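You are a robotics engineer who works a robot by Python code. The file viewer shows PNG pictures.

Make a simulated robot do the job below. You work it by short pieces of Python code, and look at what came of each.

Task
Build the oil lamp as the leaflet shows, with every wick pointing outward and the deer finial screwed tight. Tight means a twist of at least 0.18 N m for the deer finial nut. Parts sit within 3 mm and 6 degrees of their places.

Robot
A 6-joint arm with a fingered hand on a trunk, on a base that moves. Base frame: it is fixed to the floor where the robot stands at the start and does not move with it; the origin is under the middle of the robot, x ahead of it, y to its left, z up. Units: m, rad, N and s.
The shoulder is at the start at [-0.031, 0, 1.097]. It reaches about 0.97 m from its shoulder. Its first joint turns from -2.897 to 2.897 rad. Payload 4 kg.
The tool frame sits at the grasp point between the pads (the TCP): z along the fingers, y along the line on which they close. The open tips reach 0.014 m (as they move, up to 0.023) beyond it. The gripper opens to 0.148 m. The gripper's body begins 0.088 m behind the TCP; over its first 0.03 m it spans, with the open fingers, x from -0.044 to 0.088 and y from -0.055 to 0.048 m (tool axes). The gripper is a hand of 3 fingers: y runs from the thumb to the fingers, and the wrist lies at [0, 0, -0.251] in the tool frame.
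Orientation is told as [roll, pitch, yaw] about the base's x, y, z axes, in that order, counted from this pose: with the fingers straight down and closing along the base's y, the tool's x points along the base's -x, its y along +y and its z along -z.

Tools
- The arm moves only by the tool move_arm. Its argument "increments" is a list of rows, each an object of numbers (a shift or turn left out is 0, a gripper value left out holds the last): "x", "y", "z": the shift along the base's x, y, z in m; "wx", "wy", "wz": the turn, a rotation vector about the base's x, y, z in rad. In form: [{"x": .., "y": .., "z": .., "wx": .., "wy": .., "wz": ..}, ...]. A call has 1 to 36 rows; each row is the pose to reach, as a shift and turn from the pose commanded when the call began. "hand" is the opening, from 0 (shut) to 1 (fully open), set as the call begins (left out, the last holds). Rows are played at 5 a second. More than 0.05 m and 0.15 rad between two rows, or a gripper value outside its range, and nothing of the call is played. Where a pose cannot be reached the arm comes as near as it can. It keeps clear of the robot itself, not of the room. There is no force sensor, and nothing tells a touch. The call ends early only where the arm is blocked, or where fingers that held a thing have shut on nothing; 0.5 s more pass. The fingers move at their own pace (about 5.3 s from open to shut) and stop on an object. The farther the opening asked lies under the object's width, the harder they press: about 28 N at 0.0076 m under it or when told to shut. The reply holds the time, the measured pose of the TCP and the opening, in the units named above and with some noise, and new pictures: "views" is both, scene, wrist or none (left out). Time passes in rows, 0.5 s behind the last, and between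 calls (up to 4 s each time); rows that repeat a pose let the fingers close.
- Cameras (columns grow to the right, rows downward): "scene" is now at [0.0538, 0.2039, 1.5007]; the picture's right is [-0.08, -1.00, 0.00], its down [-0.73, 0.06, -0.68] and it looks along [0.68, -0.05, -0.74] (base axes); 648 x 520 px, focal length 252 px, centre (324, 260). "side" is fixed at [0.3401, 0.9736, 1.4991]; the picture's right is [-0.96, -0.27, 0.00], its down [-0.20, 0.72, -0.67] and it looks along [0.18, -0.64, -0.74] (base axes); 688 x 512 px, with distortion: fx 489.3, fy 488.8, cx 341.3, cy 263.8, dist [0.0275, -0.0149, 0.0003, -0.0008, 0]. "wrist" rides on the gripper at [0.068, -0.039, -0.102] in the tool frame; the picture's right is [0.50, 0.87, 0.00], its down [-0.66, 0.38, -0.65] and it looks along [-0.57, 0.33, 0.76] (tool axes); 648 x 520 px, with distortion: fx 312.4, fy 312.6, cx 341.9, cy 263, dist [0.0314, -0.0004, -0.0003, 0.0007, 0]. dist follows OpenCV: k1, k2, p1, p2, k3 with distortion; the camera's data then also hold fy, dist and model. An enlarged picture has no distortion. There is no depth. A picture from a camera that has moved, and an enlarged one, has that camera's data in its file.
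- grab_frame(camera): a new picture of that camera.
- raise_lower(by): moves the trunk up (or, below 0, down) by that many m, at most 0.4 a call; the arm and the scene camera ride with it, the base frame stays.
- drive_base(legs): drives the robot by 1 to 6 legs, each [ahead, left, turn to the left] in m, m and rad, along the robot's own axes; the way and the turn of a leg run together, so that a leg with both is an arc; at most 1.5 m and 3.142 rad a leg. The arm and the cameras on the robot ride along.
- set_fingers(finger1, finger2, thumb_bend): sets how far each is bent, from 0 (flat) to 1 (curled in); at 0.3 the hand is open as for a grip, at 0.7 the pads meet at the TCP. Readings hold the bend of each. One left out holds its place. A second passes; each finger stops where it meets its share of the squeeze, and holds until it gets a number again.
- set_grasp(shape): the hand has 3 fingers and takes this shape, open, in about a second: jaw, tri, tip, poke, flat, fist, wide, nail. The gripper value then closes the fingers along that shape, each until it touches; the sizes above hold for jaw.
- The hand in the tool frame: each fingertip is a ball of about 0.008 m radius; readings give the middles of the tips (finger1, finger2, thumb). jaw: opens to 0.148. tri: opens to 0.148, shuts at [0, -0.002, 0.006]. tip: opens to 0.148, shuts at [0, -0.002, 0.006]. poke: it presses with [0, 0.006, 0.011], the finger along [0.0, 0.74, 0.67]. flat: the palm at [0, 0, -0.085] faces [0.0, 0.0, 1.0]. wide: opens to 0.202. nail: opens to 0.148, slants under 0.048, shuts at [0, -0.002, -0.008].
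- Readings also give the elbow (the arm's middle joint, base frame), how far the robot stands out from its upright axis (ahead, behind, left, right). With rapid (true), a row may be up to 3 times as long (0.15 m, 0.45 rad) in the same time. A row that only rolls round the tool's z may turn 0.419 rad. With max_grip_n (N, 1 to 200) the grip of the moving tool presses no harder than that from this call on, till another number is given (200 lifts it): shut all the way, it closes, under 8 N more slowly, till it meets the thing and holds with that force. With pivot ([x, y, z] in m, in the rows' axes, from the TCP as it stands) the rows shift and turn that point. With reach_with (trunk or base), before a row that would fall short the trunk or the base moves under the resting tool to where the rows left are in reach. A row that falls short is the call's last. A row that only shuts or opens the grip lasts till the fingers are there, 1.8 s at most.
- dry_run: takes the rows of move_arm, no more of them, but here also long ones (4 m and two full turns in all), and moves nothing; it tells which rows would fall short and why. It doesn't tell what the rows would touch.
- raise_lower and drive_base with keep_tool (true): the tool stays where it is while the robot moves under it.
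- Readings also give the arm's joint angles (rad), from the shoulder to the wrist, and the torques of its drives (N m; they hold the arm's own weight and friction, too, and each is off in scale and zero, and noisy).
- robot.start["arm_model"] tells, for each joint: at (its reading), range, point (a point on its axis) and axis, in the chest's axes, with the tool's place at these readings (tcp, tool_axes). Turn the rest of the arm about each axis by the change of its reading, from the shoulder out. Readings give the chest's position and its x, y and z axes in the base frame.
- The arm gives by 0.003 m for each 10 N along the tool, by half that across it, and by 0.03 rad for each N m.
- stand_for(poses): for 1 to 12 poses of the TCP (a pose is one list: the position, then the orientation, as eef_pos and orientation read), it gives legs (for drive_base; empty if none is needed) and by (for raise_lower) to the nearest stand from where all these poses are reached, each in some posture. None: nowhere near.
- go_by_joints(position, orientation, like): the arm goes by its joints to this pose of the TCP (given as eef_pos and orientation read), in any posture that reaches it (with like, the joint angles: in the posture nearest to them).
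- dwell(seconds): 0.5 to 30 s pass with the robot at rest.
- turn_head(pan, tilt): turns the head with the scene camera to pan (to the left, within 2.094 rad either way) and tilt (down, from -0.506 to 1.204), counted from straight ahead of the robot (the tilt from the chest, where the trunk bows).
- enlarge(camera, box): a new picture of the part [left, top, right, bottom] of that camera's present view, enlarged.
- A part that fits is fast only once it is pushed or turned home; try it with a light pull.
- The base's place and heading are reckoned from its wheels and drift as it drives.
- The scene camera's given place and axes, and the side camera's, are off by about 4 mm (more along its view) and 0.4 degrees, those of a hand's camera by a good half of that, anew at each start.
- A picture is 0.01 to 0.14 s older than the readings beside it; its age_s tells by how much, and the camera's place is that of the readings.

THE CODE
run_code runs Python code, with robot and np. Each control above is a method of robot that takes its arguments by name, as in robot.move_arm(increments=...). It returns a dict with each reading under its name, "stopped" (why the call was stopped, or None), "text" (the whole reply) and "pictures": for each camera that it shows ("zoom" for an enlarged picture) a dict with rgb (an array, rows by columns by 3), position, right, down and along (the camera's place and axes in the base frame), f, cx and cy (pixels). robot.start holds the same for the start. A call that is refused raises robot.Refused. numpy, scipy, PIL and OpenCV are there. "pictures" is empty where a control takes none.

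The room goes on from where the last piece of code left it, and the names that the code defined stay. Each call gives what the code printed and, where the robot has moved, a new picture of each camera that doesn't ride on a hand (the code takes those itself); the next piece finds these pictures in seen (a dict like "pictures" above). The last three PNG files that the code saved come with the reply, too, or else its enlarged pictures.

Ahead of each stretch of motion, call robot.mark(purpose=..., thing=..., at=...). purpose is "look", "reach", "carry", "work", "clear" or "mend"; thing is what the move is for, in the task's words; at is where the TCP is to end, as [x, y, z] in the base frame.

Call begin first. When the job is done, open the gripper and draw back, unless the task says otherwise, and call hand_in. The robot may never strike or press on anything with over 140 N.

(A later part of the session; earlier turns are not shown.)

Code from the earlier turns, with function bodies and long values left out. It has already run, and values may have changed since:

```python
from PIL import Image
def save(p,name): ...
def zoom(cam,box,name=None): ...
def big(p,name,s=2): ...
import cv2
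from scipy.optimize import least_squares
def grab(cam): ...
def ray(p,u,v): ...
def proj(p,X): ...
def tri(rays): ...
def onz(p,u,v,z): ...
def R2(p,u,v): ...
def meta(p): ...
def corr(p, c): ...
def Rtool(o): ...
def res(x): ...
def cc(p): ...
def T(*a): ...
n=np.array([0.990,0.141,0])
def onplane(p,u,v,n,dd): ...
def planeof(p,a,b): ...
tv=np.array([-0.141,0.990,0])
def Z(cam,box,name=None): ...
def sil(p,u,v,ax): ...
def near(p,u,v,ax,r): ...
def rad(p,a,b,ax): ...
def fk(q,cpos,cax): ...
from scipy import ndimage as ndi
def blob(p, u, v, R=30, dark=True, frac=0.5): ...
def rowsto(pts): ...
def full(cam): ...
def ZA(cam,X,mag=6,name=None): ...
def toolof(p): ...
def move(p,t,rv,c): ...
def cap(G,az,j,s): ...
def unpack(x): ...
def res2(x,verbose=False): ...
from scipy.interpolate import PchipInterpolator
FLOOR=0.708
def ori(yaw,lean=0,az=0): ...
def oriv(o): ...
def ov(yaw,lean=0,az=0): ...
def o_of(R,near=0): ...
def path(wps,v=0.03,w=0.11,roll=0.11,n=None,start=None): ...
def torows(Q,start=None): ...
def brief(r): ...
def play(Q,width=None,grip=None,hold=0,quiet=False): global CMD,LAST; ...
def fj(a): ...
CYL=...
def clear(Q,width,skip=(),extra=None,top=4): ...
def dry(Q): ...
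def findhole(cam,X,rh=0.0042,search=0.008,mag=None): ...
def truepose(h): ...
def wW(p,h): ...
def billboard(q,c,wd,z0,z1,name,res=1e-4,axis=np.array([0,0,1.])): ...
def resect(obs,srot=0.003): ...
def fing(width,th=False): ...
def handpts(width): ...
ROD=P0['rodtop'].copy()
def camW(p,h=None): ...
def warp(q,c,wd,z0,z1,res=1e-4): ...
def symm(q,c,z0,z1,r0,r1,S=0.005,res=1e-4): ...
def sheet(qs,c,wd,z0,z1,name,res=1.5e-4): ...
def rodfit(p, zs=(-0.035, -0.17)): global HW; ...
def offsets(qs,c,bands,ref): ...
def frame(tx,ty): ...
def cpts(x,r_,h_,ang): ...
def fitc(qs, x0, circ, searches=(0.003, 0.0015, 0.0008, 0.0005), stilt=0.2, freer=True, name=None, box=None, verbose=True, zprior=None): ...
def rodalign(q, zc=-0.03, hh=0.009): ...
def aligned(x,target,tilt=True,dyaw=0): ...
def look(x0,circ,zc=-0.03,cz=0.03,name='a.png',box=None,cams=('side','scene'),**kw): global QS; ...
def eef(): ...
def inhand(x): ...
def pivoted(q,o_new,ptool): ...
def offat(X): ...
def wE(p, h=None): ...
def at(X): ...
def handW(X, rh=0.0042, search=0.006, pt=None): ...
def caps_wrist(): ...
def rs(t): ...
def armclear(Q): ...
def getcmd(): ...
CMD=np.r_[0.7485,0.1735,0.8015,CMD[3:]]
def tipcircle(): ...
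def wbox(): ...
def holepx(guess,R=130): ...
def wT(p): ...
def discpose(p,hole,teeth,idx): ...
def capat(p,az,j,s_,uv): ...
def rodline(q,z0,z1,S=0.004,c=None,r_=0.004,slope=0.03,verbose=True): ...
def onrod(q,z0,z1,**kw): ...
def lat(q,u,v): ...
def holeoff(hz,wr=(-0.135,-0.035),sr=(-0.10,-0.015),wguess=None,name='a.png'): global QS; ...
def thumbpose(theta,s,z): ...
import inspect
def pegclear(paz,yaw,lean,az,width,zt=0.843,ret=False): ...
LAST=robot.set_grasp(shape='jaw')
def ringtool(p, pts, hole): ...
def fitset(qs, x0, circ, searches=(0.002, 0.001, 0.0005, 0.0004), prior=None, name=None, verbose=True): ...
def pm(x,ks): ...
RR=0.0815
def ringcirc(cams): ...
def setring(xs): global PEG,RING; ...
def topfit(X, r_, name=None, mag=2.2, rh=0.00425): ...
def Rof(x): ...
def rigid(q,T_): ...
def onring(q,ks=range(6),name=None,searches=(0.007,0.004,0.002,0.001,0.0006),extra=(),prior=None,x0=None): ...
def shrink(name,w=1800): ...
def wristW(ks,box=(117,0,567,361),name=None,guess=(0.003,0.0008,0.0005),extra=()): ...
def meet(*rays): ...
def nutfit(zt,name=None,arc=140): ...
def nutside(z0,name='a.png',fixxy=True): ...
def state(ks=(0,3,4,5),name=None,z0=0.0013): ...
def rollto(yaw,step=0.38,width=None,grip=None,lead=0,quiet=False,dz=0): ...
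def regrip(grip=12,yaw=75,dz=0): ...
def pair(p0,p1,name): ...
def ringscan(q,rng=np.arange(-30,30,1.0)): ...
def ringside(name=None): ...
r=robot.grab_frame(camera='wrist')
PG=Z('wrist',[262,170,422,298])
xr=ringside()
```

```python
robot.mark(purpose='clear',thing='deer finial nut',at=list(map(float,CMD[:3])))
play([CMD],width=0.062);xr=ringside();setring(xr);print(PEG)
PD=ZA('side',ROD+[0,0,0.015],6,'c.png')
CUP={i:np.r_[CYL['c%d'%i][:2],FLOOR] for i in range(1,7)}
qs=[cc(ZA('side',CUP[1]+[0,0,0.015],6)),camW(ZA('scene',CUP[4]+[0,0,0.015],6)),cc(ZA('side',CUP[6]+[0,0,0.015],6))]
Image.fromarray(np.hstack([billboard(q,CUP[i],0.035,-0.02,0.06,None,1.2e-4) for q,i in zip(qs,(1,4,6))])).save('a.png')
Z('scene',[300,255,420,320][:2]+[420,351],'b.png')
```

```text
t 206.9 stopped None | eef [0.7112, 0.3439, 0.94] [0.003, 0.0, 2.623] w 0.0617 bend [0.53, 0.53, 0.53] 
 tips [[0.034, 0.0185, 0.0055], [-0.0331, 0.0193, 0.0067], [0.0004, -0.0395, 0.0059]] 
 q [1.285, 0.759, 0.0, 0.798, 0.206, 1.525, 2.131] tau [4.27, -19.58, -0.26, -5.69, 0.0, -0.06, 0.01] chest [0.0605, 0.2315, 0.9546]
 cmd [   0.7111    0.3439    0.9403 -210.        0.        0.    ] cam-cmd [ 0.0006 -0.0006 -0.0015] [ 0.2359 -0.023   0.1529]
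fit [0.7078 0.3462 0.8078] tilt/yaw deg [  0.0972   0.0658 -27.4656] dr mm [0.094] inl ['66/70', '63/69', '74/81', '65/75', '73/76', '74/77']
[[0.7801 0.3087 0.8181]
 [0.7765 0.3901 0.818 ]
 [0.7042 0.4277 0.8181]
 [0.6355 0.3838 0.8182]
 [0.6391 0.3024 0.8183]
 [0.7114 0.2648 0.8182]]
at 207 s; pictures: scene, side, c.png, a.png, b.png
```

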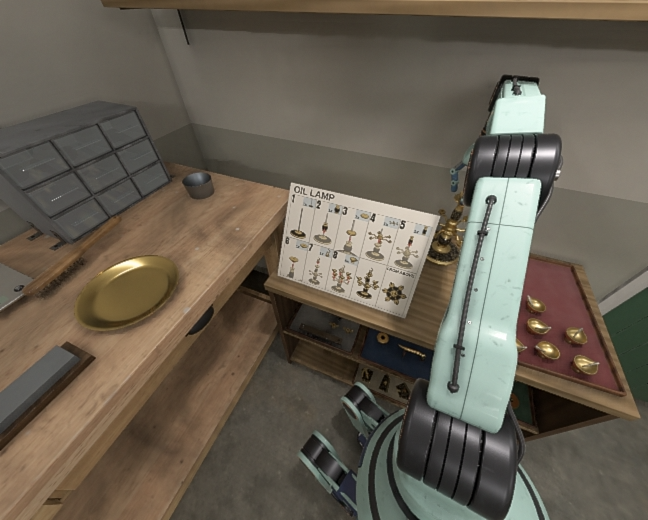

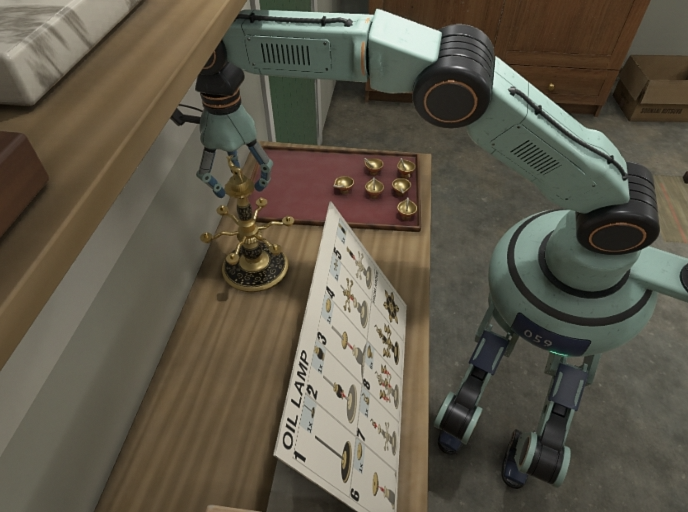

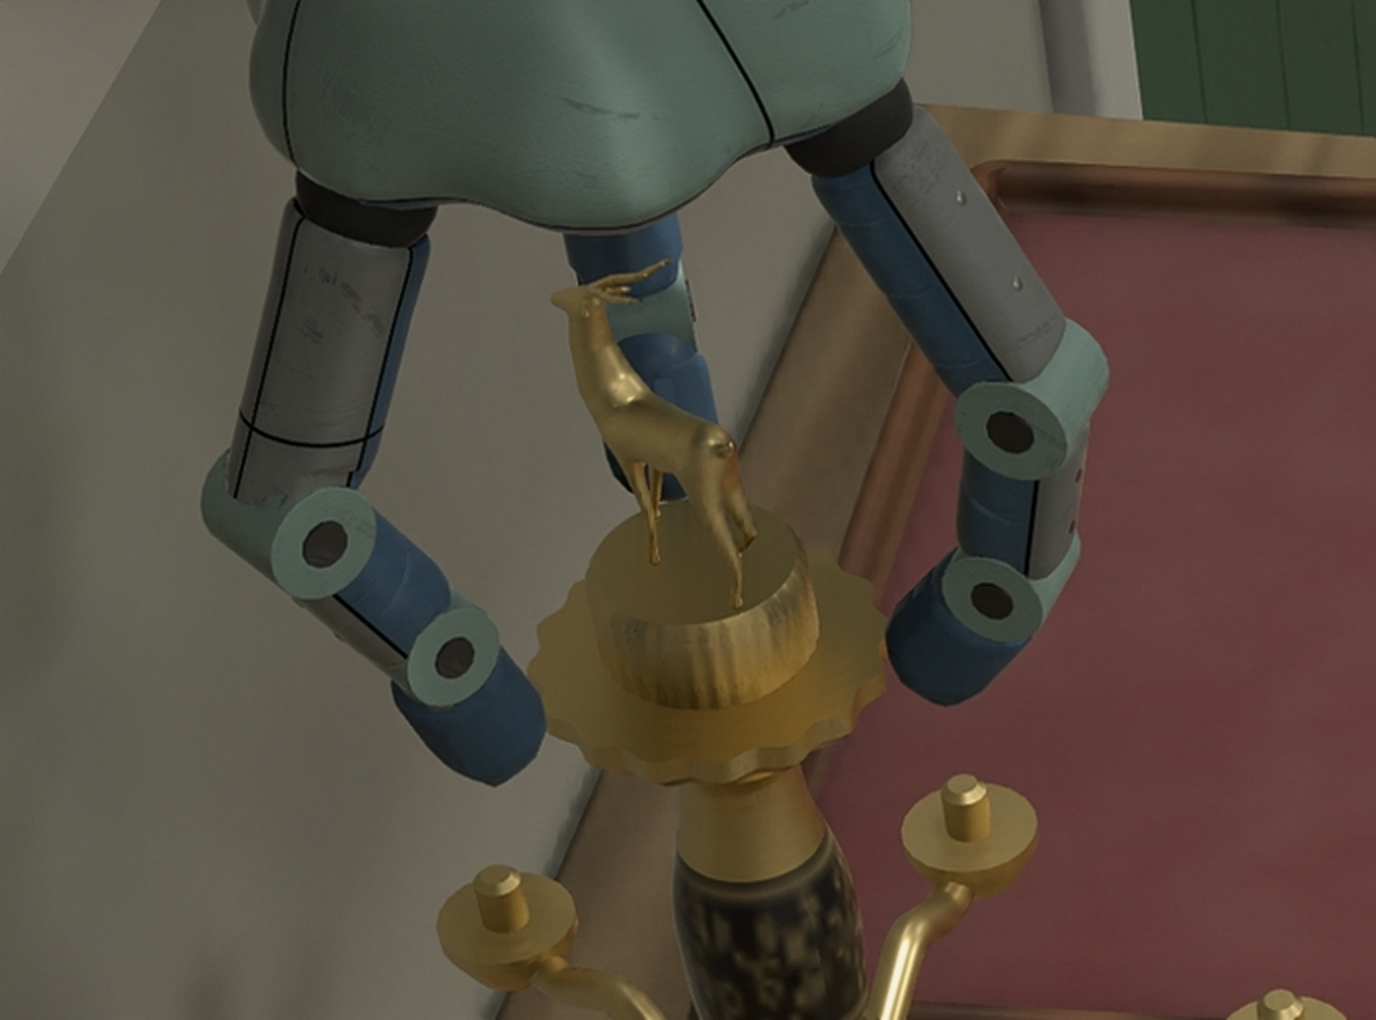

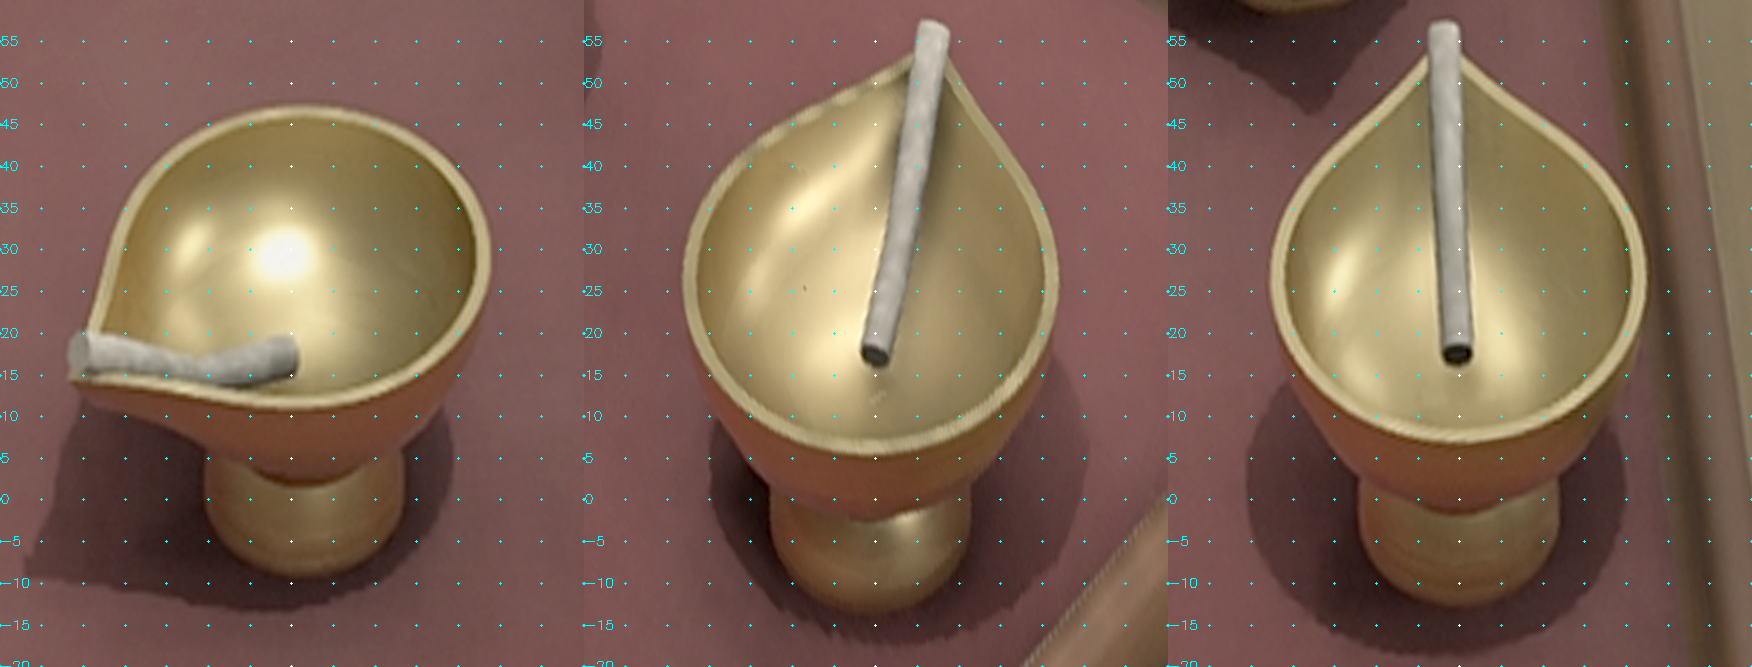

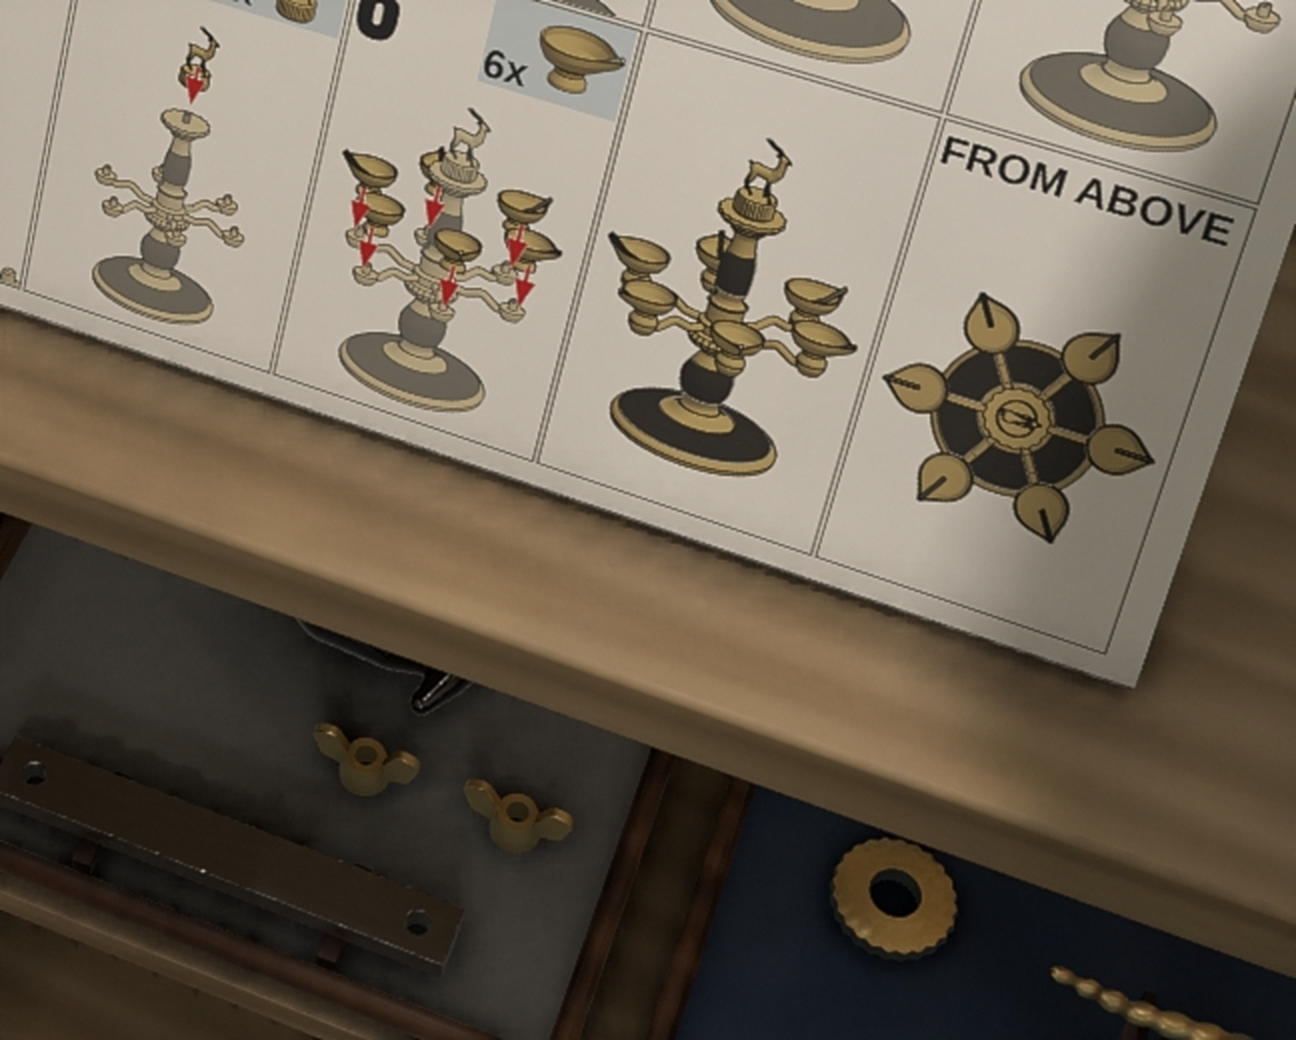

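```python
SH=np.array([0.0225,0.0208,0.0275,0.40,np.radians(55),2.0,0.0,0.012])  # Rout,Rin,h,k,phi0,p,lift,rfoot
def cupcurve(x,sh,j,phi):
    ph=np.abs((phi+np.pi)%(2*np.pi)-np.pi);g=np.clip(1-ph/sh[4],0,1)**sh[5]
    if j<2: r_=sh[j]*(1+sh[3]*g);h_=sh[2]+sh[6]*g
    else: r_=sh[7]+0*phi;h_=0*phi
    return x[:3]+np.c_[r_*np.cos(phi),r_*np.sin(phi),h_]@Rof(x).T
def cupedges(q,im,x,sh,S,foot=True):
    M=[];d=q['position']-x[:3];a0=np.arctan2(d[1],d[0])-x[5];sc_=q['f']/(-d@q['along'])
    def prof(uv,nn,ts):
        P=(uv[:,None]+nn[:,None]*ts[None,:,None]-0.5).astype(np.float32)
        I=np.stack([ndi.map_coordinates(im[...,k],[P[...,1],P[...,0]],order=1,mode='nearest') for k in range(3)],-1)
        g=ndi.gaussian_filter1d(I,2.0,axis=1,order=1);return np.sqrt(g.mean(2)**2+4*((g-g.mean(2,keepdims=True))**2).sum(2))
    def geo(j,phi):
        uv=proj(q,cupcurve(x,sh,j,phi));tg=proj(q,cupcurve(x,sh,j,phi+0.005))-uv;nn=np.stack([tg[:,1],-tg[:,0]],1);nn/=np.linalg.norm(nn,axis=1)[:,None];return uv,nn
    Sp=max(S*sc_,1.5);ts=np.arange(-Sp,Sp+0.01,0.25)
    phi=np.radians(np.linspace(6,354,140));G=[geo(j,phi) for j in (0,1)];g=[prof(*G[j],ts) for j in (0,1)]
    if S>0.0007: g=[np.sqrt(g[0]*g[1])]*2
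    L=[(0,phi,G[0],g[0]),(1,phi,G[1],g[1])]
    if foot:
        ph=a0+np.radians(np.linspace(-85,85,50));Gf=geo(2,ph);L.append((2,ph,Gf,prof(*Gf,ts)))
    for j,ph,(uv,nn),g_ in L:
        k=g_.argmax(1);ok=(k>0)&(k<len(ts)-1)&(g_.max(1)>0.5)&(uv.min(1)>3)&(uv[:,0]<im.shape[1]-3)&(uv[:,1]<im.shape[0]-3)
        if ok.sum(): M.append((q,j,ph[ok],(uv+nn*ts[k][:,None])[ok],nn[ok],sc_))
    return M
def cupraw(M,x,sh): return [((proj(q,cupcurve(x,sh,j,a))-e)*nn).sum(1)/sc_/1e-4 for q,j,a,e,nn,sc_ in M]
def rob(r,fs): return np.sign(r)*fs*np.sqrt(np.log1p((r/fs)**2))
def blur(q): return cv2.GaussianBlur(np.asarray(q['rgb']).astype(np.float32),(0,0),0.7)
def cupdraw(qs,x,name,crop=0.045):
    out=[]
    for q in qs:
        c=proj(q,x[:3]+[0,0,0.018])[0];s_=300/(crop*q['f']/((x[:3]-q['position'])@q['along']));A=np.array([[s_,0,300-s_*(c[0]-.5)],[0,s_,300-s_*(c[1]-.5)]])
        im=cv2.warpAffine(np.asarray(q['rgb']).astype(np.uint8),A,(600,600),flags=cv2.INTER_CUBIC)
        for j in range(3):
            for u,v in (proj(q,cupcurve(x,SH,j,np.linspace(0,2*np.pi,61 if j<2 else 25)))-c)*s_+300: cv2.circle(im,(int(round(u)),int(round(v))),1,(0,255,255),-1)
        out.append(im)
    Image.fromarray(np.hstack(out)).save(name)
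def cupfit(qs,x0,searches=(0.003,0.002,0.0012,0.0006,0.0004),prior=None,name=None,verbose=True):
    x=np.array(x0,float);ims=[blur(q) for q in qs];pr=np.r_[[0.02]*3,[0.2]*2,0.3] if prior is None else np.array(prior)
    for S in searches:
        M=sum([cupedges(q,im,x,SH,S,foot=q['cam']!='wrist') for q,im in zip(qs,ims)],[])
        x=least_squares(lambda x:np.r_[rob(np.concatenate(cupraw(M,x,SH)),max(S/6e-4,1.0)),(x-x0)/pr],x,x_scale=np.r_[[1e-3]*3,[.03]*3]).x
    global MM;MM=M
    if verbose: print('cup',x[:3].round(4),'tilt/spout deg',np.degrees(x[3:]).round(1),'inl',['%d/%d'%((abs(r)<2).sum(),len(r)) for r in cupraw(M,x,SH)])
    if name: cupdraw(qs,x,name)
    return x
SP0={1:48,2:-23,3:-72,4:-53,5:105,6:-78};CX={};CQ={}
for i in range(1,7):
    CQ[i]=[cc(ZA('side',CUP[i]+[0,0,0.015],6))]+([camW(ZA('scene',CUP[i]+[0,0,0.015],6))] if i!=6 else [])
    CX[i]=np.r_[CUP[i],0,0,np.radians(SP0[i])]
for it in range(3):
    Ms={}
    for i in range(1,7):
        CX[i]=cupfit(CQ[i],CX[i],prior=[.02,.02,.02 if i!=6 else 1e-5,1e-4,1e-4,.3],searches=(0.003,0.002,0.0012,0.0006) if it<2 else (0.0006,0.0004),verbose=it==2);Ms[i]=MM
    def rs(v):
        return np.concatenate([rob(np.concatenate(cupraw(Ms[i],np.r_[v[8+4*(i-1):11+4*(i-1)],0,0,v[11+4*(i-1)]],v[:8])),1.5) for i in range(1,6)])
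    v=least_squares(rs,np.r_[SH,np.concatenate([CX[i][[0,1,2,5]] for i in range(1,6)])],x_scale=np.r_[1e-3,1e-3,1e-3,.05,.1,.3,1e-3,1e-3,[1e-3,1e-3,1e-3,.03]*5]).x;SH=v[:8];print('shape',SH)
    for i in range(1,6): CX[i][[0,1,2,5]]=v[8+4*(i-1):12+4*(i-1)]
cupdraw(CQ[1],CX[1],'a.png');cupdraw(CQ[5],CX[5],'b.png')
```

```text
shape [ 0.0225  0.0209  0.0279  0.4573  2.0886  6.4592 -0.      0.012 ]
shape [    0.0224     0.0208     0.0282     0.5022  3196.9086 12078.8805    -0.         0.012 ]
cup [0.5882 0.0553 0.7084] tilt/spout deg [ 0.  -0.  48.8] inl ['138/140', '138/140', '42/50', '138/140', '97/140', '40/50']
cup [ 0.5342 -0.0353  0.7087] tilt/spout deg [  0.   -0.  -23.1] inl ['139/140', '140/140', '33/50', '140/140', '127/140', '39/50']
cup [0.5131 0.0536 0.7086] tilt/spout deg [  0.   -0.  -73.3] inl ['140/140', '137/140', '40/50', '140/140', '123/140', '20/50']
cup [ 0.4541 -0.0475  0.7087] tilt/spout deg [  0.   -0.  -53.9] inl ['140/140', '125/140', '29/50', '140/140', '133/140', '45/50']
cup [0.4523 0.0267 0.7085] tilt/spout deg [  0.    0.  106.1] inl ['140/140', '132/140', '46/50', '139/140', '140/140', '32/50']
cup [0.4231 0.1067 0.708 ] tilt/spout deg [  0.   -0.  -81.1] inl ['140/140', '136/140', '50/50']
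shape [    0.0224     0.0208     0.0285     0.5027 24748.9422 93719.3094    -0.         0.012 ]
at 207 s; pictures: a.png, b.png
```

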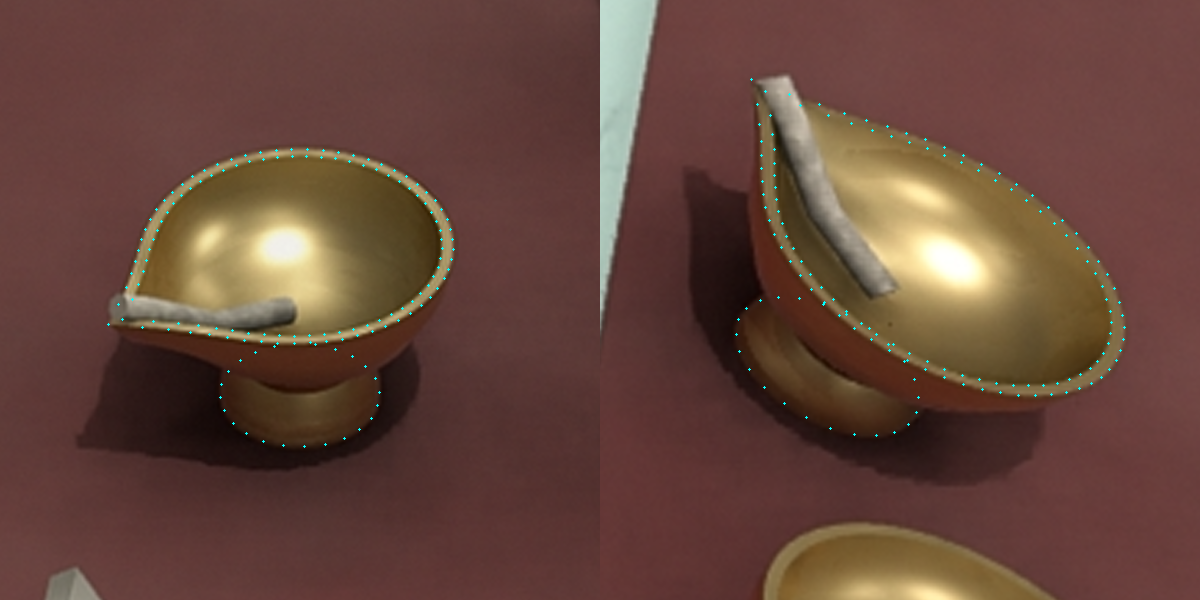

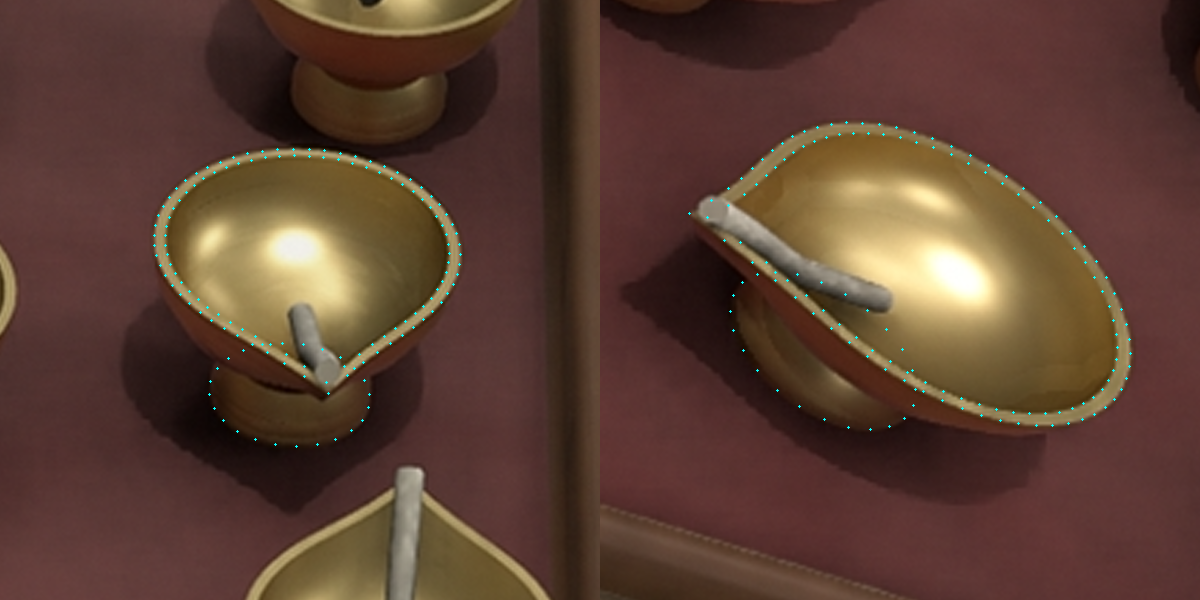

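```python
SH=np.array([0.0224,0.0208,0.0286,0.503,264.0,1000.0,0.0,0.012])
for i in range(1,7): CX[i]=cupfit(CQ[i],np.r_[CX[i][:2],0.7082,0,0,CX[i][5]],prior=[.02,.02,.02 if i!=6 else 1e-5,1e-4,1e-4,.3],searches=(0.0012,0.0006,0.0004))
_HP={}
def handpts(width):
    key=round(float(width),4)
    if key in _HP: return _HP[key]
    P=[]
    for az,nm in ((30,'f1'),(150,'f2'),(270,'th')):
        J=fing(width,nm=='th');c,s=np.cos(np.radians(az)),np.sin(np.radians(az))
        for i in range(3):
            for t in np.linspace(0,1,6): 
                r_,z_=J[i]*(1-t)+J[i+1]*t;P.append((r_*c,r_*s,z_,0.0085 if (i==2 and t>.3) else 0.0105,nm))
    for z_,rx,ry in((-0.097,0.032,0.038),(-0.112,0.032,0.038),(-0.127,0.03,0.036),(-0.15,0.026,0.026),(-0.18,0.026,0.026)):
        for a in np.radians(np.arange(0,360,20)): P.append((rx*np.sign(np.cos(a))*abs(np.cos(a))**0.85,ry*np.sign(np.sin(a))*abs(np.sin(a))**0.85,z_,0.01,'palm'))
    for x_,y_ in[(0,0),(.015,0),(-.015,0),(0,.017),(0,-.017)]: P.append((x_,y_,-0.095,0.01,'palm'))
    P+=[(0.076,-0.044,-0.114,0.021,'cam'),(0.05,-0.029,-0.118,0.012,'cam'),(0,0,-0.251,0.055,'wrist'),(0,0,-0.2,0.05,'wrist')]
    _HP[key]=np.array([p[:4] for p in P]),[p[4] for p in P];return _HP[key]
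def setcup(key,x):
    CYL[key]=(x[0],x[1],0.0226,x[2]+0.012,x[2]+0.0286);CYL[key+'f']=(x[0],x[1],0.012,x[2],x[2]+0.012);CYL[key+'w']=(x[0]+0.027*np.cos(x[5]),x[1]+0.027*np.sin(x[5]),0.007,x[2]+0.022,x[2]+0.033)
def delcup(key):
    for s in ('','f','w'): CYL.pop(key+s,None)
for i in range(1,7): setcup('c%d'%i,CX[i])
CYL.pop('rod',None);CYL['nut']=(ROD[0],ROD[1],0.0167,0.923,0.9405);CYL['deer']=(ROD[0],ROD[1],0.017,0.94,0.972)
dn=np.array([np.cos(np.radians(330)),np.sin(np.radians(330))]);CYL['head']=tuple(ROD[:2]+0.012*dn)+(0.0125,0.96,0.996)
def dists(q,H,skip=()):
    X=q[:3]+H[:,:3]@oriv(q[3:]).T;a=X@n;t=X@tv;ks=[k for k in CYL if k not in skip];C=np.array([CYL[k] for k in ks],float)
    dr=np.hypot(X[:,0,None]-C[:,0],X[:,1,None]-C[:,1])-C[:,2];dz=np.maximum(X[:,2,None]-C[:,4],C[:,3]-X[:,2,None])
    D=np.hypot(np.maximum(dr,0),np.maximum(dz,0))+np.minimum(np.maximum(dr,dz),0)
    D=np.c_[D,X[:,2]-FLOOR,0.869-a,np.hypot(np.maximum(0.625-a,0),np.maximum(1.318-X[:,2],0)),np.sqrt(np.maximum(0.30-t,0)**2+np.maximum(a-0.58,0)**2+np.maximum(X[:,2]-0.966,0)**2)]-H[:,3:4]
    return D,ks+['floor','wall','shelf','leaflet']
def minclear(q,width,skip=(),top=1):
    H,nm=handpts(width);D,ks=dists(np.array(q,float),H,skip);m=D.min(0);o=np.argsort(m)[:top];return [(round(float(m[j])*1e3,1),ks[j],nm[D[:,j].argmin()]) for j in o]
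HG=0.0255
def gpose(c,o): return np.r_[c+[0,0,HG]-oriv(o)@[0,0,0.006],o]
PAZ=np.degrees(RING[5])+60*np.arange(6)
for k in (1,0):
    for lean in (0,3,5,7,10):
        best=[]
        for yaw in range(-245,76,5):
            rel=(30+yaw-PAZ[k])%120
            if not 34<=rel<=86: continue
            best.append(max((min(minclear(gpose(PEG[k]+[0,0,dz],ov(yaw,lean,az)),0.047)[0] for dz in (0,0.014)),yaw,az,round(rel)) for az in (range(90,300,10) if lean else [0])))
        best.sort(reverse=True);print(k,lean,best[:4])
for k in (2,3,4,5):
    print(k,[(yaw,minclear(gpose(PEG[k],ov(yaw)),0.05)[0]) for yaw in (PAZ[k]+30+120*np.arange(-5,2)).round() if -248<yaw<78])
for i in range(1,7):
    s=np.degrees(CX[i][5]);print('c',i,round(s),[(rel,minclear(gpose(CX[i][:3],ov(s+rel-30)),0.054,skip=('c%d'%i,'c%dw'%i,'c%df'%i,'floor'))[0]) for rel in (35,45,60,75,85)])
```

```text
cup [0.5882 0.0554 0.7081] tilt/spout deg [-0.  0. 49.] inl ['138/140', '139/140', '50/50', '138/140', '97/140', '50/50']
cup [ 0.5342 -0.0353  0.7083] tilt/spout deg [ -0.    0.  -22.9] inl ['139/140', '140/140', '48/50', '140/140', '127/140', '37/50']
cup [0.5131 0.0536 0.7083] tilt/spout deg [ -0.    0.  -73.4] inl ['140/140', '136/140', '50/50', '140/140', '120/140', '50/50']
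cup [ 0.4541 -0.0475  0.7084] tilt/spout deg [ -0.    0.  -53.9] inl ['140/140', '127/140', '50/50', '140/140', '132/140', '50/50']
cup [0.4523 0.0267 0.7082] tilt/spout deg [ -0.    0.  106.1] inl ['140/140', '130/140', '34/50', '139/140', '140/140', '33/50']
cup [0.4231 0.1073 0.7082] tilt/spout deg [  0.    0.  -81.1] inl ['140/140', '136/140', '50/50']
1 0 [((-9.7, 'wall', 'wrist'), 55, 0, 52), ((-9.7, 'wall', 'wrist'), 50, 0, 47), ((-9.7, 'wall', 'wrist'), 45, 0, 42), ((-9.7, 'wall', 'wrist'), 40, 0, 37)]
1 3 [((1.2, 'plate', 'f1'), 40, 160, 37), ((0.7, 'plate', 'th'), -80, 150, 37), ((-1.4, 'plate', 'f1'), 45, 140, 42), ((-2.6, 'wall', 'wrist'), -75, 130, 42)]
1 5 [((2.1, 'wall', 'wrist'), -80, 130, 37), ((1.1, 'head', 'cam'), 40, 160, 37), ((-0.1, 'plate', 'f1'), 45, 130, 42), ((-1.3, 'plate', 'th'), -75, 130, 42)]
1 7 [((3.8, 'plate', 'th'), -80, 130, 37), ((1.9, 'plate', 'f1'), 45, 120, 42), ((0.7, 'plate', 'th'), -75, 120, 42), ((-0.2, 'head', 'cam'), 40, 180, 37)]
1 10 [((5.7, 'plate', 'th'), -80, 130, 37), ((2.7, 'plate', 'th'), -75, 120, 42), ((-0.2, 'wall', 'th'), 50, 120, 47), ((-0.5, 'wall', 'wrist'), -70, 110, 47)]
0 0 [((-1.8, 'wall', 'wrist'), 25, 0, 82), ((-1.8, 'wall', 'wrist'), -95, 0, 82), ((-2.1, 'plate', 'f1'), 20, 0, 77), ((-3.5, 'plate', 'th'), -100, 0, 77)]
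0 3 [((3.2, 'plate', 'f1'), 25, 250, 82), ((2.4, 'wall', 'wrist'), -95, 260, 82), ((0.1, 'wall', 'wrist'), 20, 270, 77), ((-0.9, 'plate', 'th'), -100, 270, 77)]
0 5 [((5.1, 'wall', 'wrist'), 25, 260, 82), ((4.1, 'plate', 'th'), -95, 260, 82), ((1.6, 'plate', 'f1'), 20, 260, 77), ((0.4, 'plate', 'th'), -100, 260, 77)]
0 7 [((6.8, 'plate', 'f1'), 25, 260, 82), ((4.4, 'deer', 'cam'), -95, 260, 82), ((3.1, 'plate', 'f1'), 20, 260, 77), ((1.6, 'plate', 'th'), -100, 260, 77)]
0 10 [((8.1, 'plate', 'f1'), 25, 250, 82), ((4.4, 'wall', 'f2'), 20, 260, 77), ((3.5, 'plate', 'th'), -100, 260, 77), ((2.5, 'head', 'cam'), -95, 270, 82)]
2 [(np.float64(-237.0), (-5.1, 'plate', 'f1')), (np.float64(-117.0), (-5.1, 'plate', 'f2')), (np.float64(3.0), (-6.7, 'plate', 'th'))]
3 [(np.float64(-177.0), (-5.3, 'plate', 'f1')), (np.float64(-57.0), (-5.3, 'plate', 'f2')), (np.float64(63.0), (-6.9, 'plate', 'th'))]
4 [(np.float64(-237.0), (-6.9, 'plate', 'th')), (np.float64(-117.0), (-5.4, 'plate', 'f1')), (np.float64(3.0), (-5.4, 'plate', 'f2'))]
5 [(np.float64(-177.0), (-6.8, 'plate', 'th')), (np.float64(-57.0), (-5.2, 'plate', 'f1')), (np.float64(63.0), (-5.2, 'plate', 'f2'))]
c 1 49 [(35, (6.2, 'c3', 'f1')), (45, (10.0, 'c3w', 'f1')), (60, (17.1, 'floor', 'f1')), (75, (17.1, 'floor', 'f1')), (85, (17.1, 'floor', 'f1'))]
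c 2 -23 [(35, (16.5, 'c3w', 'f1')), (45, (17.3, 'floor', 'f1')), (60, (16.3, 'c4', 'f1')), (75, (7.8, 'c4', 'f1')), (85, (4.8, 'c4', 'f1'))]
c 3 -73 [(35, (-1.0, 'c5', 'th')), (45, (-0.4, 'c5', 'th')), (60, (3.0, 'c1', 'f2')), (75, (0.7, 'c1', 'f2')), (85, (1.8, 'c1', 'f2'))]
c 4 -54 [(35, (1.1, 'c5', 'f1')), (45, (4.4, 'c5', 'f1')), (60, (4.4, 'c2', 'f2')), (75, (6.3, 'c2', 'f2')), (85, (10.7, 'c2', 'f2'))]
c 5 106 [(35, (-1.0, 'c3', 'th')), (45, (-0.5, 'c3', 'th')), (60, (2.1, 'c4', 'f1')), (75, (9.8, 'c4', 'f1')), (85, (16.9, 'c4', 'f1'))]
c 6 -81 [(35, (6.8, 'c5w', 'f2')), (45, (14.6, 'c5w', 'f2')), (60, (17.2, 'floor', 'f1')), (75, (17.2, 'floor', 'f1')), (85, (17.2, 'floor', 'f1'))]
at 207 s; pictures: none, as the robot has not moved
```

```python
for w_ in list(_HP): _HP.pop(w_)
src=inspect.getsource(handpts).replace("(0,0,-0.251,0.055,'wrist'),(0,0,-0.2,0.05,'wrist')","(0,0,-0.251,0.048,'wrist'),(0,0,-0.262,0.044,'wrist'),(0,0,-0.2,0.046,'wrist')");exec(src)
CYL['plate']=(ROD[0],ROD[1],0.0274,0.917,0.9234);CYL['plate2']=(ROD[0],ROD[1],0.021,0.91,0.92)
HG=0.0262
for k,yaws in ((1,(-90,-85,-80,35,40)),(0,(25,30,35,-90)),(2,(-95.5,-90)),(3,(-79.5,-85,-35.5)),(4,(-19.5,-25,24.5)),(5,(-35.5,-30,40.5,35))):
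    for yaw in yaws:
        out=[]
        for lean in (0,4,7,10):
            b=max((min(minclear(gpose(PEG[k]+[0,0,dz],ov(yaw,lean,az)),0.046)[0] for dz in (0,0.014)),az) for az in (range(0,360,10) if lean else [0]));out.append((lean,b[1])+b[0])
        print(k,yaw,'rel',round((30+yaw-PAZ[k])%120),out)
```

```text
1 -90 rel 27 [(0, 0, -2.9, 'wall', 'palm'), (4, 190, 4.3, 'wall', 'f1'), (7, 170, 6.6, 'wall', 'f1'), (10, 160, 7.7, 'deer', 'palm')]
1 -85 rel 32 [(0, 0, -2.7, 'wall', 'wrist'), (4, 170, 4.1, 'plate', 'th'), (7, 150, 6.7, 'plate', 'th'), (10, 140, 9.6, 'wall', 'palm')]
1 -80 rel 37 [(0, 0, -2.7, 'wall', 'wrist'), (4, 140, 1.7, 'plate', 'th'), (7, 130, 4.1, 'plate', 'th'), (10, 130, 6.2, 'plate', 'th')]
1 35 rel 32 [(0, 0, -2.7, 'wall', 'wrist'), (4, 210, 2.6, 'plate', 'f1'), (7, 220, -0.5, 'plate', 'f1'), (10, 220, -3.4, 'plate', 'f1')]
1 40 rel 37 [(0, 0, -2.7, 'wall', 'wrist'), (4, 150, 2.1, 'head', 'cam'), (7, 180, -0.2, 'head', 'cam'), (10, 200, -4.5, 'plate', 'f1')]
0 25 rel 82 [(0, 0, 1.3, 'plate', 'f1'), (4, 270, 4.7, 'plate', 'f1'), (7, 260, 6.8, 'plate', 'f1'), (10, 250, 8.3, 'plate', 'f1')]
0 30 rel 87 [(0, 0, 5.0, 'plate', 'f1'), (4, 260, 8.3, 'plate', 'f1'), (7, 260, 10.8, 'wall', 'f2'), (10, 250, 12.5, 'plate', 'f1')]
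0 35 rel 92 [(0, 0, 5.2, 'wall', 'wrist'), (4, 260, 10.8, 'wall', 'wrist'), (7, 260, 12.5, 'wall', 'palm'), (10, 260, 14.2, 'wall', 'palm')]
0 -90 rel 87 [(0, 0, 4.1, 'plate', 'th'), (4, 280, 4.4, 'deer', 'cam'), (7, 280, 1.0, 'deer', 'cam'), (10, 280, -1.9, 'head', 'cam')]
2 -95.5 rel 82 [(0, 0, 1.0, 'plate', 'f2'), (4, 60, 5.0, 'plate', 'f2'), (7, 40, 7.3, 'plate', 'f2'), (10, 30, 9.6, 'plate', 'f2')]
2 -90 rel 87 [(0, 0, 5.1, 'plate', 'f2'), (4, 60, 9.2, 'plate', 'f2'), (7, 40, 11.7, 'plate', 'f2'), (10, 30, 14.2, 'plate', 'f2')]
3 -79.5 rel 38 [(0, 0, 0.7, 'plate', 'f2'), (4, 190, 4.8, 'plate', 'f2'), (7, 210, 7.2, 'plate', 'f2'), (10, 220, 9.2, 'plate', 'f2')]
3 -85 rel 32 [(0, 0, 4.8, 'plate', 'f2'), (4, 190, 8.9, 'plate', 'f2'), (7, 210, 11.5, 'plate', 'f2'), (10, 210, 13.7, 'plate', 'f2')]
3 -35.5 rel 82 [(0, 0, -3.1, 'leaflet', 'cam'), (4, 50, 2.4, 'plate', 'f2'), (7, 60, 4.8, 'plate', 'f2'), (10, 60, 6.9, 'plate', 'f2')]
4 -19.5 rel 38 [(0, 0, 0.8, 'plate', 'f2'), (4, 250, 4.9, 'plate', 'f2'), (7, 270, 7.2, 'plate', 'f2'), (10, 280, 9.2, 'plate', 'f2')]
4 -25 rel 32 [(0, 0, 4.9, 'plate', 'f2'), (4, 250, 9.0, 'plate', 'f2'), (7, 270, 11.5, 'plate', 'f2'), (10, 270, 13.8, 'plate', 'f2')]
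4 24.5 rel 82 [(0, 0, 0.6, 'plate', 'f2'), (4, 170, 4.7, 'plate', 'f2'), (7, 160, 6.9, 'plate', 'f2'), (10, 150, 9.2, 'plate', 'f2')]
5 -35.5 rel 82 [(0, 0, 0.7, 'plate', 'f1'), (4, 240, 4.7, 'plate', 'f1'), (7, 220, 7.0, 'plate', 'f1'), (10, 210, 9.3, 'plate', 'f1')]
5 -30 rel 87 [(0, 0, 4.8, 'plate', 'f1'), (4, 230, 8.9, 'plate', 'f1'), (7, 220, 11.4, 'plate', 'f1'), (10, 210, 13.8, 'plate', 'f1')]
5 40.5 rel 38 [(0, 0, 0.9, 'plate', 'f2'), (4, 310, 5.0, 'plate', 'f2'), (7, 330, 7.4, 'plate', 'f2'), (10, 340, 9.4, 'plate', 'f2')]
5 35 rel 32 [(0, 0, 5.1, 'plate', 'f2'), (4, 310, 9.2, 'plate', 'f2'), (7, 330, 11.7, 'plate', 'f2'), (10, 330, 14.0, 'plate', 'f2')]
at 207 s; pictures: none, as the robot has not moved
```

```python
def pathclear(Q,width,skip=(),extra=None,top=5):
    H,nm=handpts(width)
    if extra is not None: H=np.vstack([H,extra]);nm=nm+['part']*len(extra)
    out={}
    for i,q in enumerate(Q):
        D,ks=dists(np.array(q,float),H,skip);m=D.min(0);a=D.argmin(0)
        for j,k in enumerate(ks):
            if k not in out or m[j]*1e3<out[k][0]: out[k]=(round(float(m[j])*1e3,1),nm[a[j]],i)
    s=sorted(out.items(),key=lambda kv:kv[1][0]);print('clear mm:',s[:top]);return s[0][1][0]
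OFFT=np.array([0,0.003,-0.0005])
def pickori(i,k,yaw,lean,az):
    D=(PAZ[k]-np.degrees(CX[i][5])+180)%360-180;return ov(yaw-D,lean,az-D)
def own(i): return ('c%d'%i,'c%dw'%i,'c%df'%i)
FLIP=np.diag([-1,1,-1.])
def x_of(p,R_):
    up=R_[:,2];t_=np.arccos(np.clip(up[2],-1,1))*up[:2]/max(np.hypot(*up[:2]),1e-12);Y=frame(*t_).T@R_;return np.r_[p,t_,np.arctan2(Y[1,0],Y[0,0])]
def Hof(q): return oriv(q[3:])@FLIP      # hand frame with z up
def toH(x,q): return x_of(Hof(q).T@(x[:3]-q[:3]),Hof(q).T@Rof(x))
def fromH(x,q): return x_of(q[:3]+Hof(q)@x[:3],Hof(q)@Rof(x))
def cuphand(x0,name=None,tilt=0.01,mag=2.7,searches=(0.004,0.003,0.002,0.0012,0.0006,0.0004),zs=0.02):
    p=full('wrist');u,v=proj(wT(p),FLIP@(x0[:3]+[0,0,0.0286]))[0];w,h=648/mag,520/mag;l=min(max(u-w/2,0),648-w);t=min(max(v-h/2,0),520-h)
    q=rigid(wT(Z('wrist',[round(l),round(t),round(l+w),round(t+h)])),(FLIP,np.zeros(3)))
    return cupfit([q],x0,searches=searches,prior=[.02,.02,zs,tilt,tilt,.3],name=name)
I_,K_,PY,PL,PA=1,2,-93,4,60
gW=gpose(CX[I_][:3],pickori(I_,K_,PY,2,PA));g=gW-np.r_[OFFT,0,0,0];pre=g+[0,0,0.026,0,0,0];print(g)
wps=[CMD+[-0.008,0,0.007,0,0,0],CMD+[-0.052,-0.012,0.014,8,0,0],np.r_[0.618,0.255,0.945,ov(-183)],np.r_[0.595,0.115,0.87,-152,pre[4:]],pre+[0.001,0.006,0.025,-2,0,0],pre]
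Q=path(wps,v=0.03);print(len(Q));m=pathclear(path(wps,n=120),0.062);armclear(Q);dry(Q)
assert m>0.5
robot.mark(purpose='reach',thing='cup',at=list(map(float,pre[:3])))
print([minclear(q,0.062)[0] for q in Q[:7]])
```

```text
[   0.5884    0.0524    0.7408 -136.5542    1.9182    0.5662]
18
clear mm: [('deer', (4.4, 'th', 8)), ('nut', (5.6, 'th', 8)), ('plate', (6.1, 'f2', 0)), ('wall', (9.2, 'cam', 0)), ('plate2', (12.9, 'f2', 0))]
forearm-shelf (np.float64(0.0355), 2, np.float64(0.1)) forearm-leaflet (np.float64(0.1939), 0, np.float64(0.15)) last reach 0.538
dry: every row is in reach
[(9.8, 'plate', 'th'), (4.5, 'deer', 'th'), (13.1, 'deer', 'th'), (24.1, 'deer', 'th'), (38.6, 'deer', 'th'), (49.9, 'head', 'cam'), (55.7, 'head', 'cam')]
at 207 s; pictures: scene, side
```

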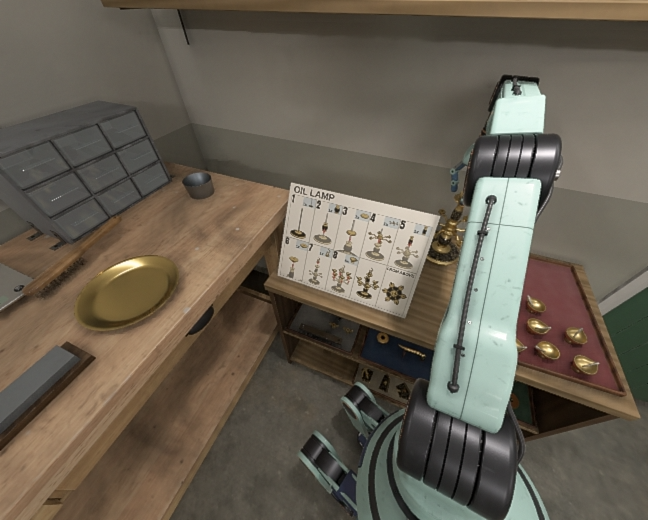

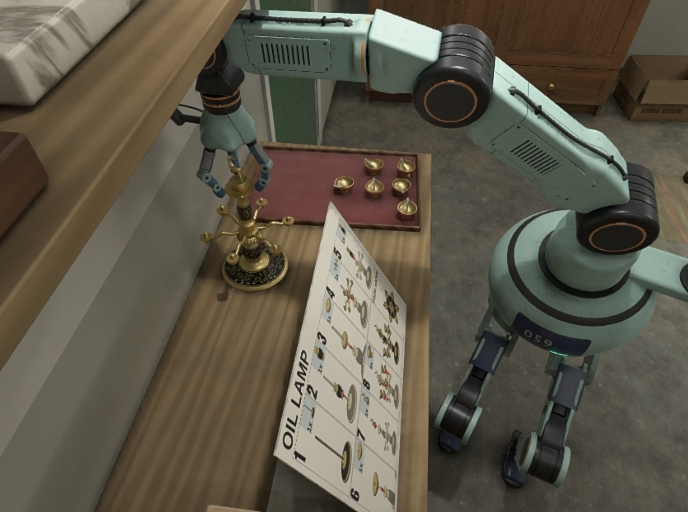

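```python
OFFA=np.array([0,0.003,-0.0005]);OFFB=np.array([-0.0035,0.0027,-0.001])
def offc(q):
    u=np.clip((q[1]-0.03)/0.30,0,1);return np.r_[OFFA*(1-u)+OFFB*u,0,0,0]
def flow(wps,width,skip=(),extra=None,vmax=0.036,v0=0.005,v1=0.005,acc=0.009,start=None,vmin=0.010):
    # wps in commanded coordinates; speed falls with the clearance
    P=np.array([CMD if start is None else start]+[np.array(q,float) for q in wps]);wt=np.r_[1,1,1,[np.radians(1)*vmax/0.135]*3]
    def ln(d): return np.maximum(np.linalg.norm(d[:,:3],axis=1),np.linalg.norm(d[:,3:]*wt[3:],axis=1))+1e-7
    s=np.r_[0,np.cumsum(ln(np.diff(P,axis=0)))];F=PchipInterpolator(s,P,axis=0)(np.linspace(0,s[-1],240));s=np.r_[0,np.cumsum(ln(np.diff(F,axis=0)))]
    H,nm=handpts(width)
    if extra is not None: H=np.vstack([H,extra])
    FW=np.array([q+offc(q) for q in F]);c=np.array([dists(q,H,skip)[0].min() for q in FW])
    v=np.clip(0.004+1.2*c,vmin,vmax);v[0]=v0;v[-1]=v1;ds=np.diff(s)
    for i in range(1,len(v)): v[i]=min(v[i],np.sqrt(v[i-1]**2+2*acc*ds[i-1]))
    for i in range(len(v)-2,-1,-1): v[i]=min(v[i],np.sqrt(v[i+1]**2+2*acc*ds[i]))
    t=np.r_[0,np.cumsum(2*ds/(v[1:]+v[:-1]))];N=int(np.ceil(t[-1]));tt=np.arange(1,N+1)/N*t[-1]
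    Q=np.array([np.interp(tt,t,F[:,j]) for j in range(6)]).T
    global MC;MC=pathclear(FW[::2],width,skip,extra,top=6);print('rows',N);armclear(Q)
    return Q
wps=[CMD+[-0.008,0,0.007,0,0,0],CMD+[-0.052,-0.008,0.014,7,0,0],np.r_[0.618,0.255,0.945,ov(-183)],np.r_[0.595,0.115,0.87,-152,pre[4:]],pre+[0.001,0.006,0.025,-2,0,0],pre]
Q=flow(wps,0.062);assert MC>3
play(Q)
XH=cuphand(toH(CX[I_],CMD+offc(CMD)),'a.png');print('expected',toH(CX[I_],CMD+offc(CMD)));big(full('wrist'),'b.png')
```

```text
clear mm: [('plate', (6.5, 'f1', 0)), ('deer', (8.1, 'th', 7)), ('nut', (8.8, 'th', 7)), ('wall', (11.7, 'cam', 0)), ('plate2', (13.6, 'f1', 0)), ('head', (14.5, 'f1', 5))]
rows 17
forearm-shelf (np.float64(0.0355), 3, np.float64(0.1)) forearm-leaflet (np.float64(0.1949), 0, np.float64(0.15)) last reach 0.538
t 210.8 stopped None | eef [0.5882, 0.0516, 0.7656] [-0.015, -0.033, -2.38] w 0.0618 bend [0.53, 0.53, 0.53] 
 tips [[0.034, 0.0185, 0.0055], [-0.0344, 0.019, 0.0059], [0.0004, -0.0395, 0.0059]] 
 q [1.721, 0.747, 0.0, 1.539, 0.239, 0.929, 0.265] tau [4.05, -17.92, -0.33, -4.76, -0.04, -0.11, 0.09] chest [0.0605, 0.2315, 0.9546]
 cmd [   0.5884    0.0524    0.7668 -136.5542    1.9182    0.5662] cam-cmd [ 0.0001 -0.0003 -0.0025] [0.2806 0.1181 0.1717]
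cup [-0.0023  0.002  -0.0571] tilt/spout deg [   1.9   -1.  -175. ] inl ['140/140', '140/140']
expected [-0.0018  0.001  -0.0581  0.0311 -0.0159 -3.045 ]
at 211 s; pictures: scene, side, a.png, b.png
```

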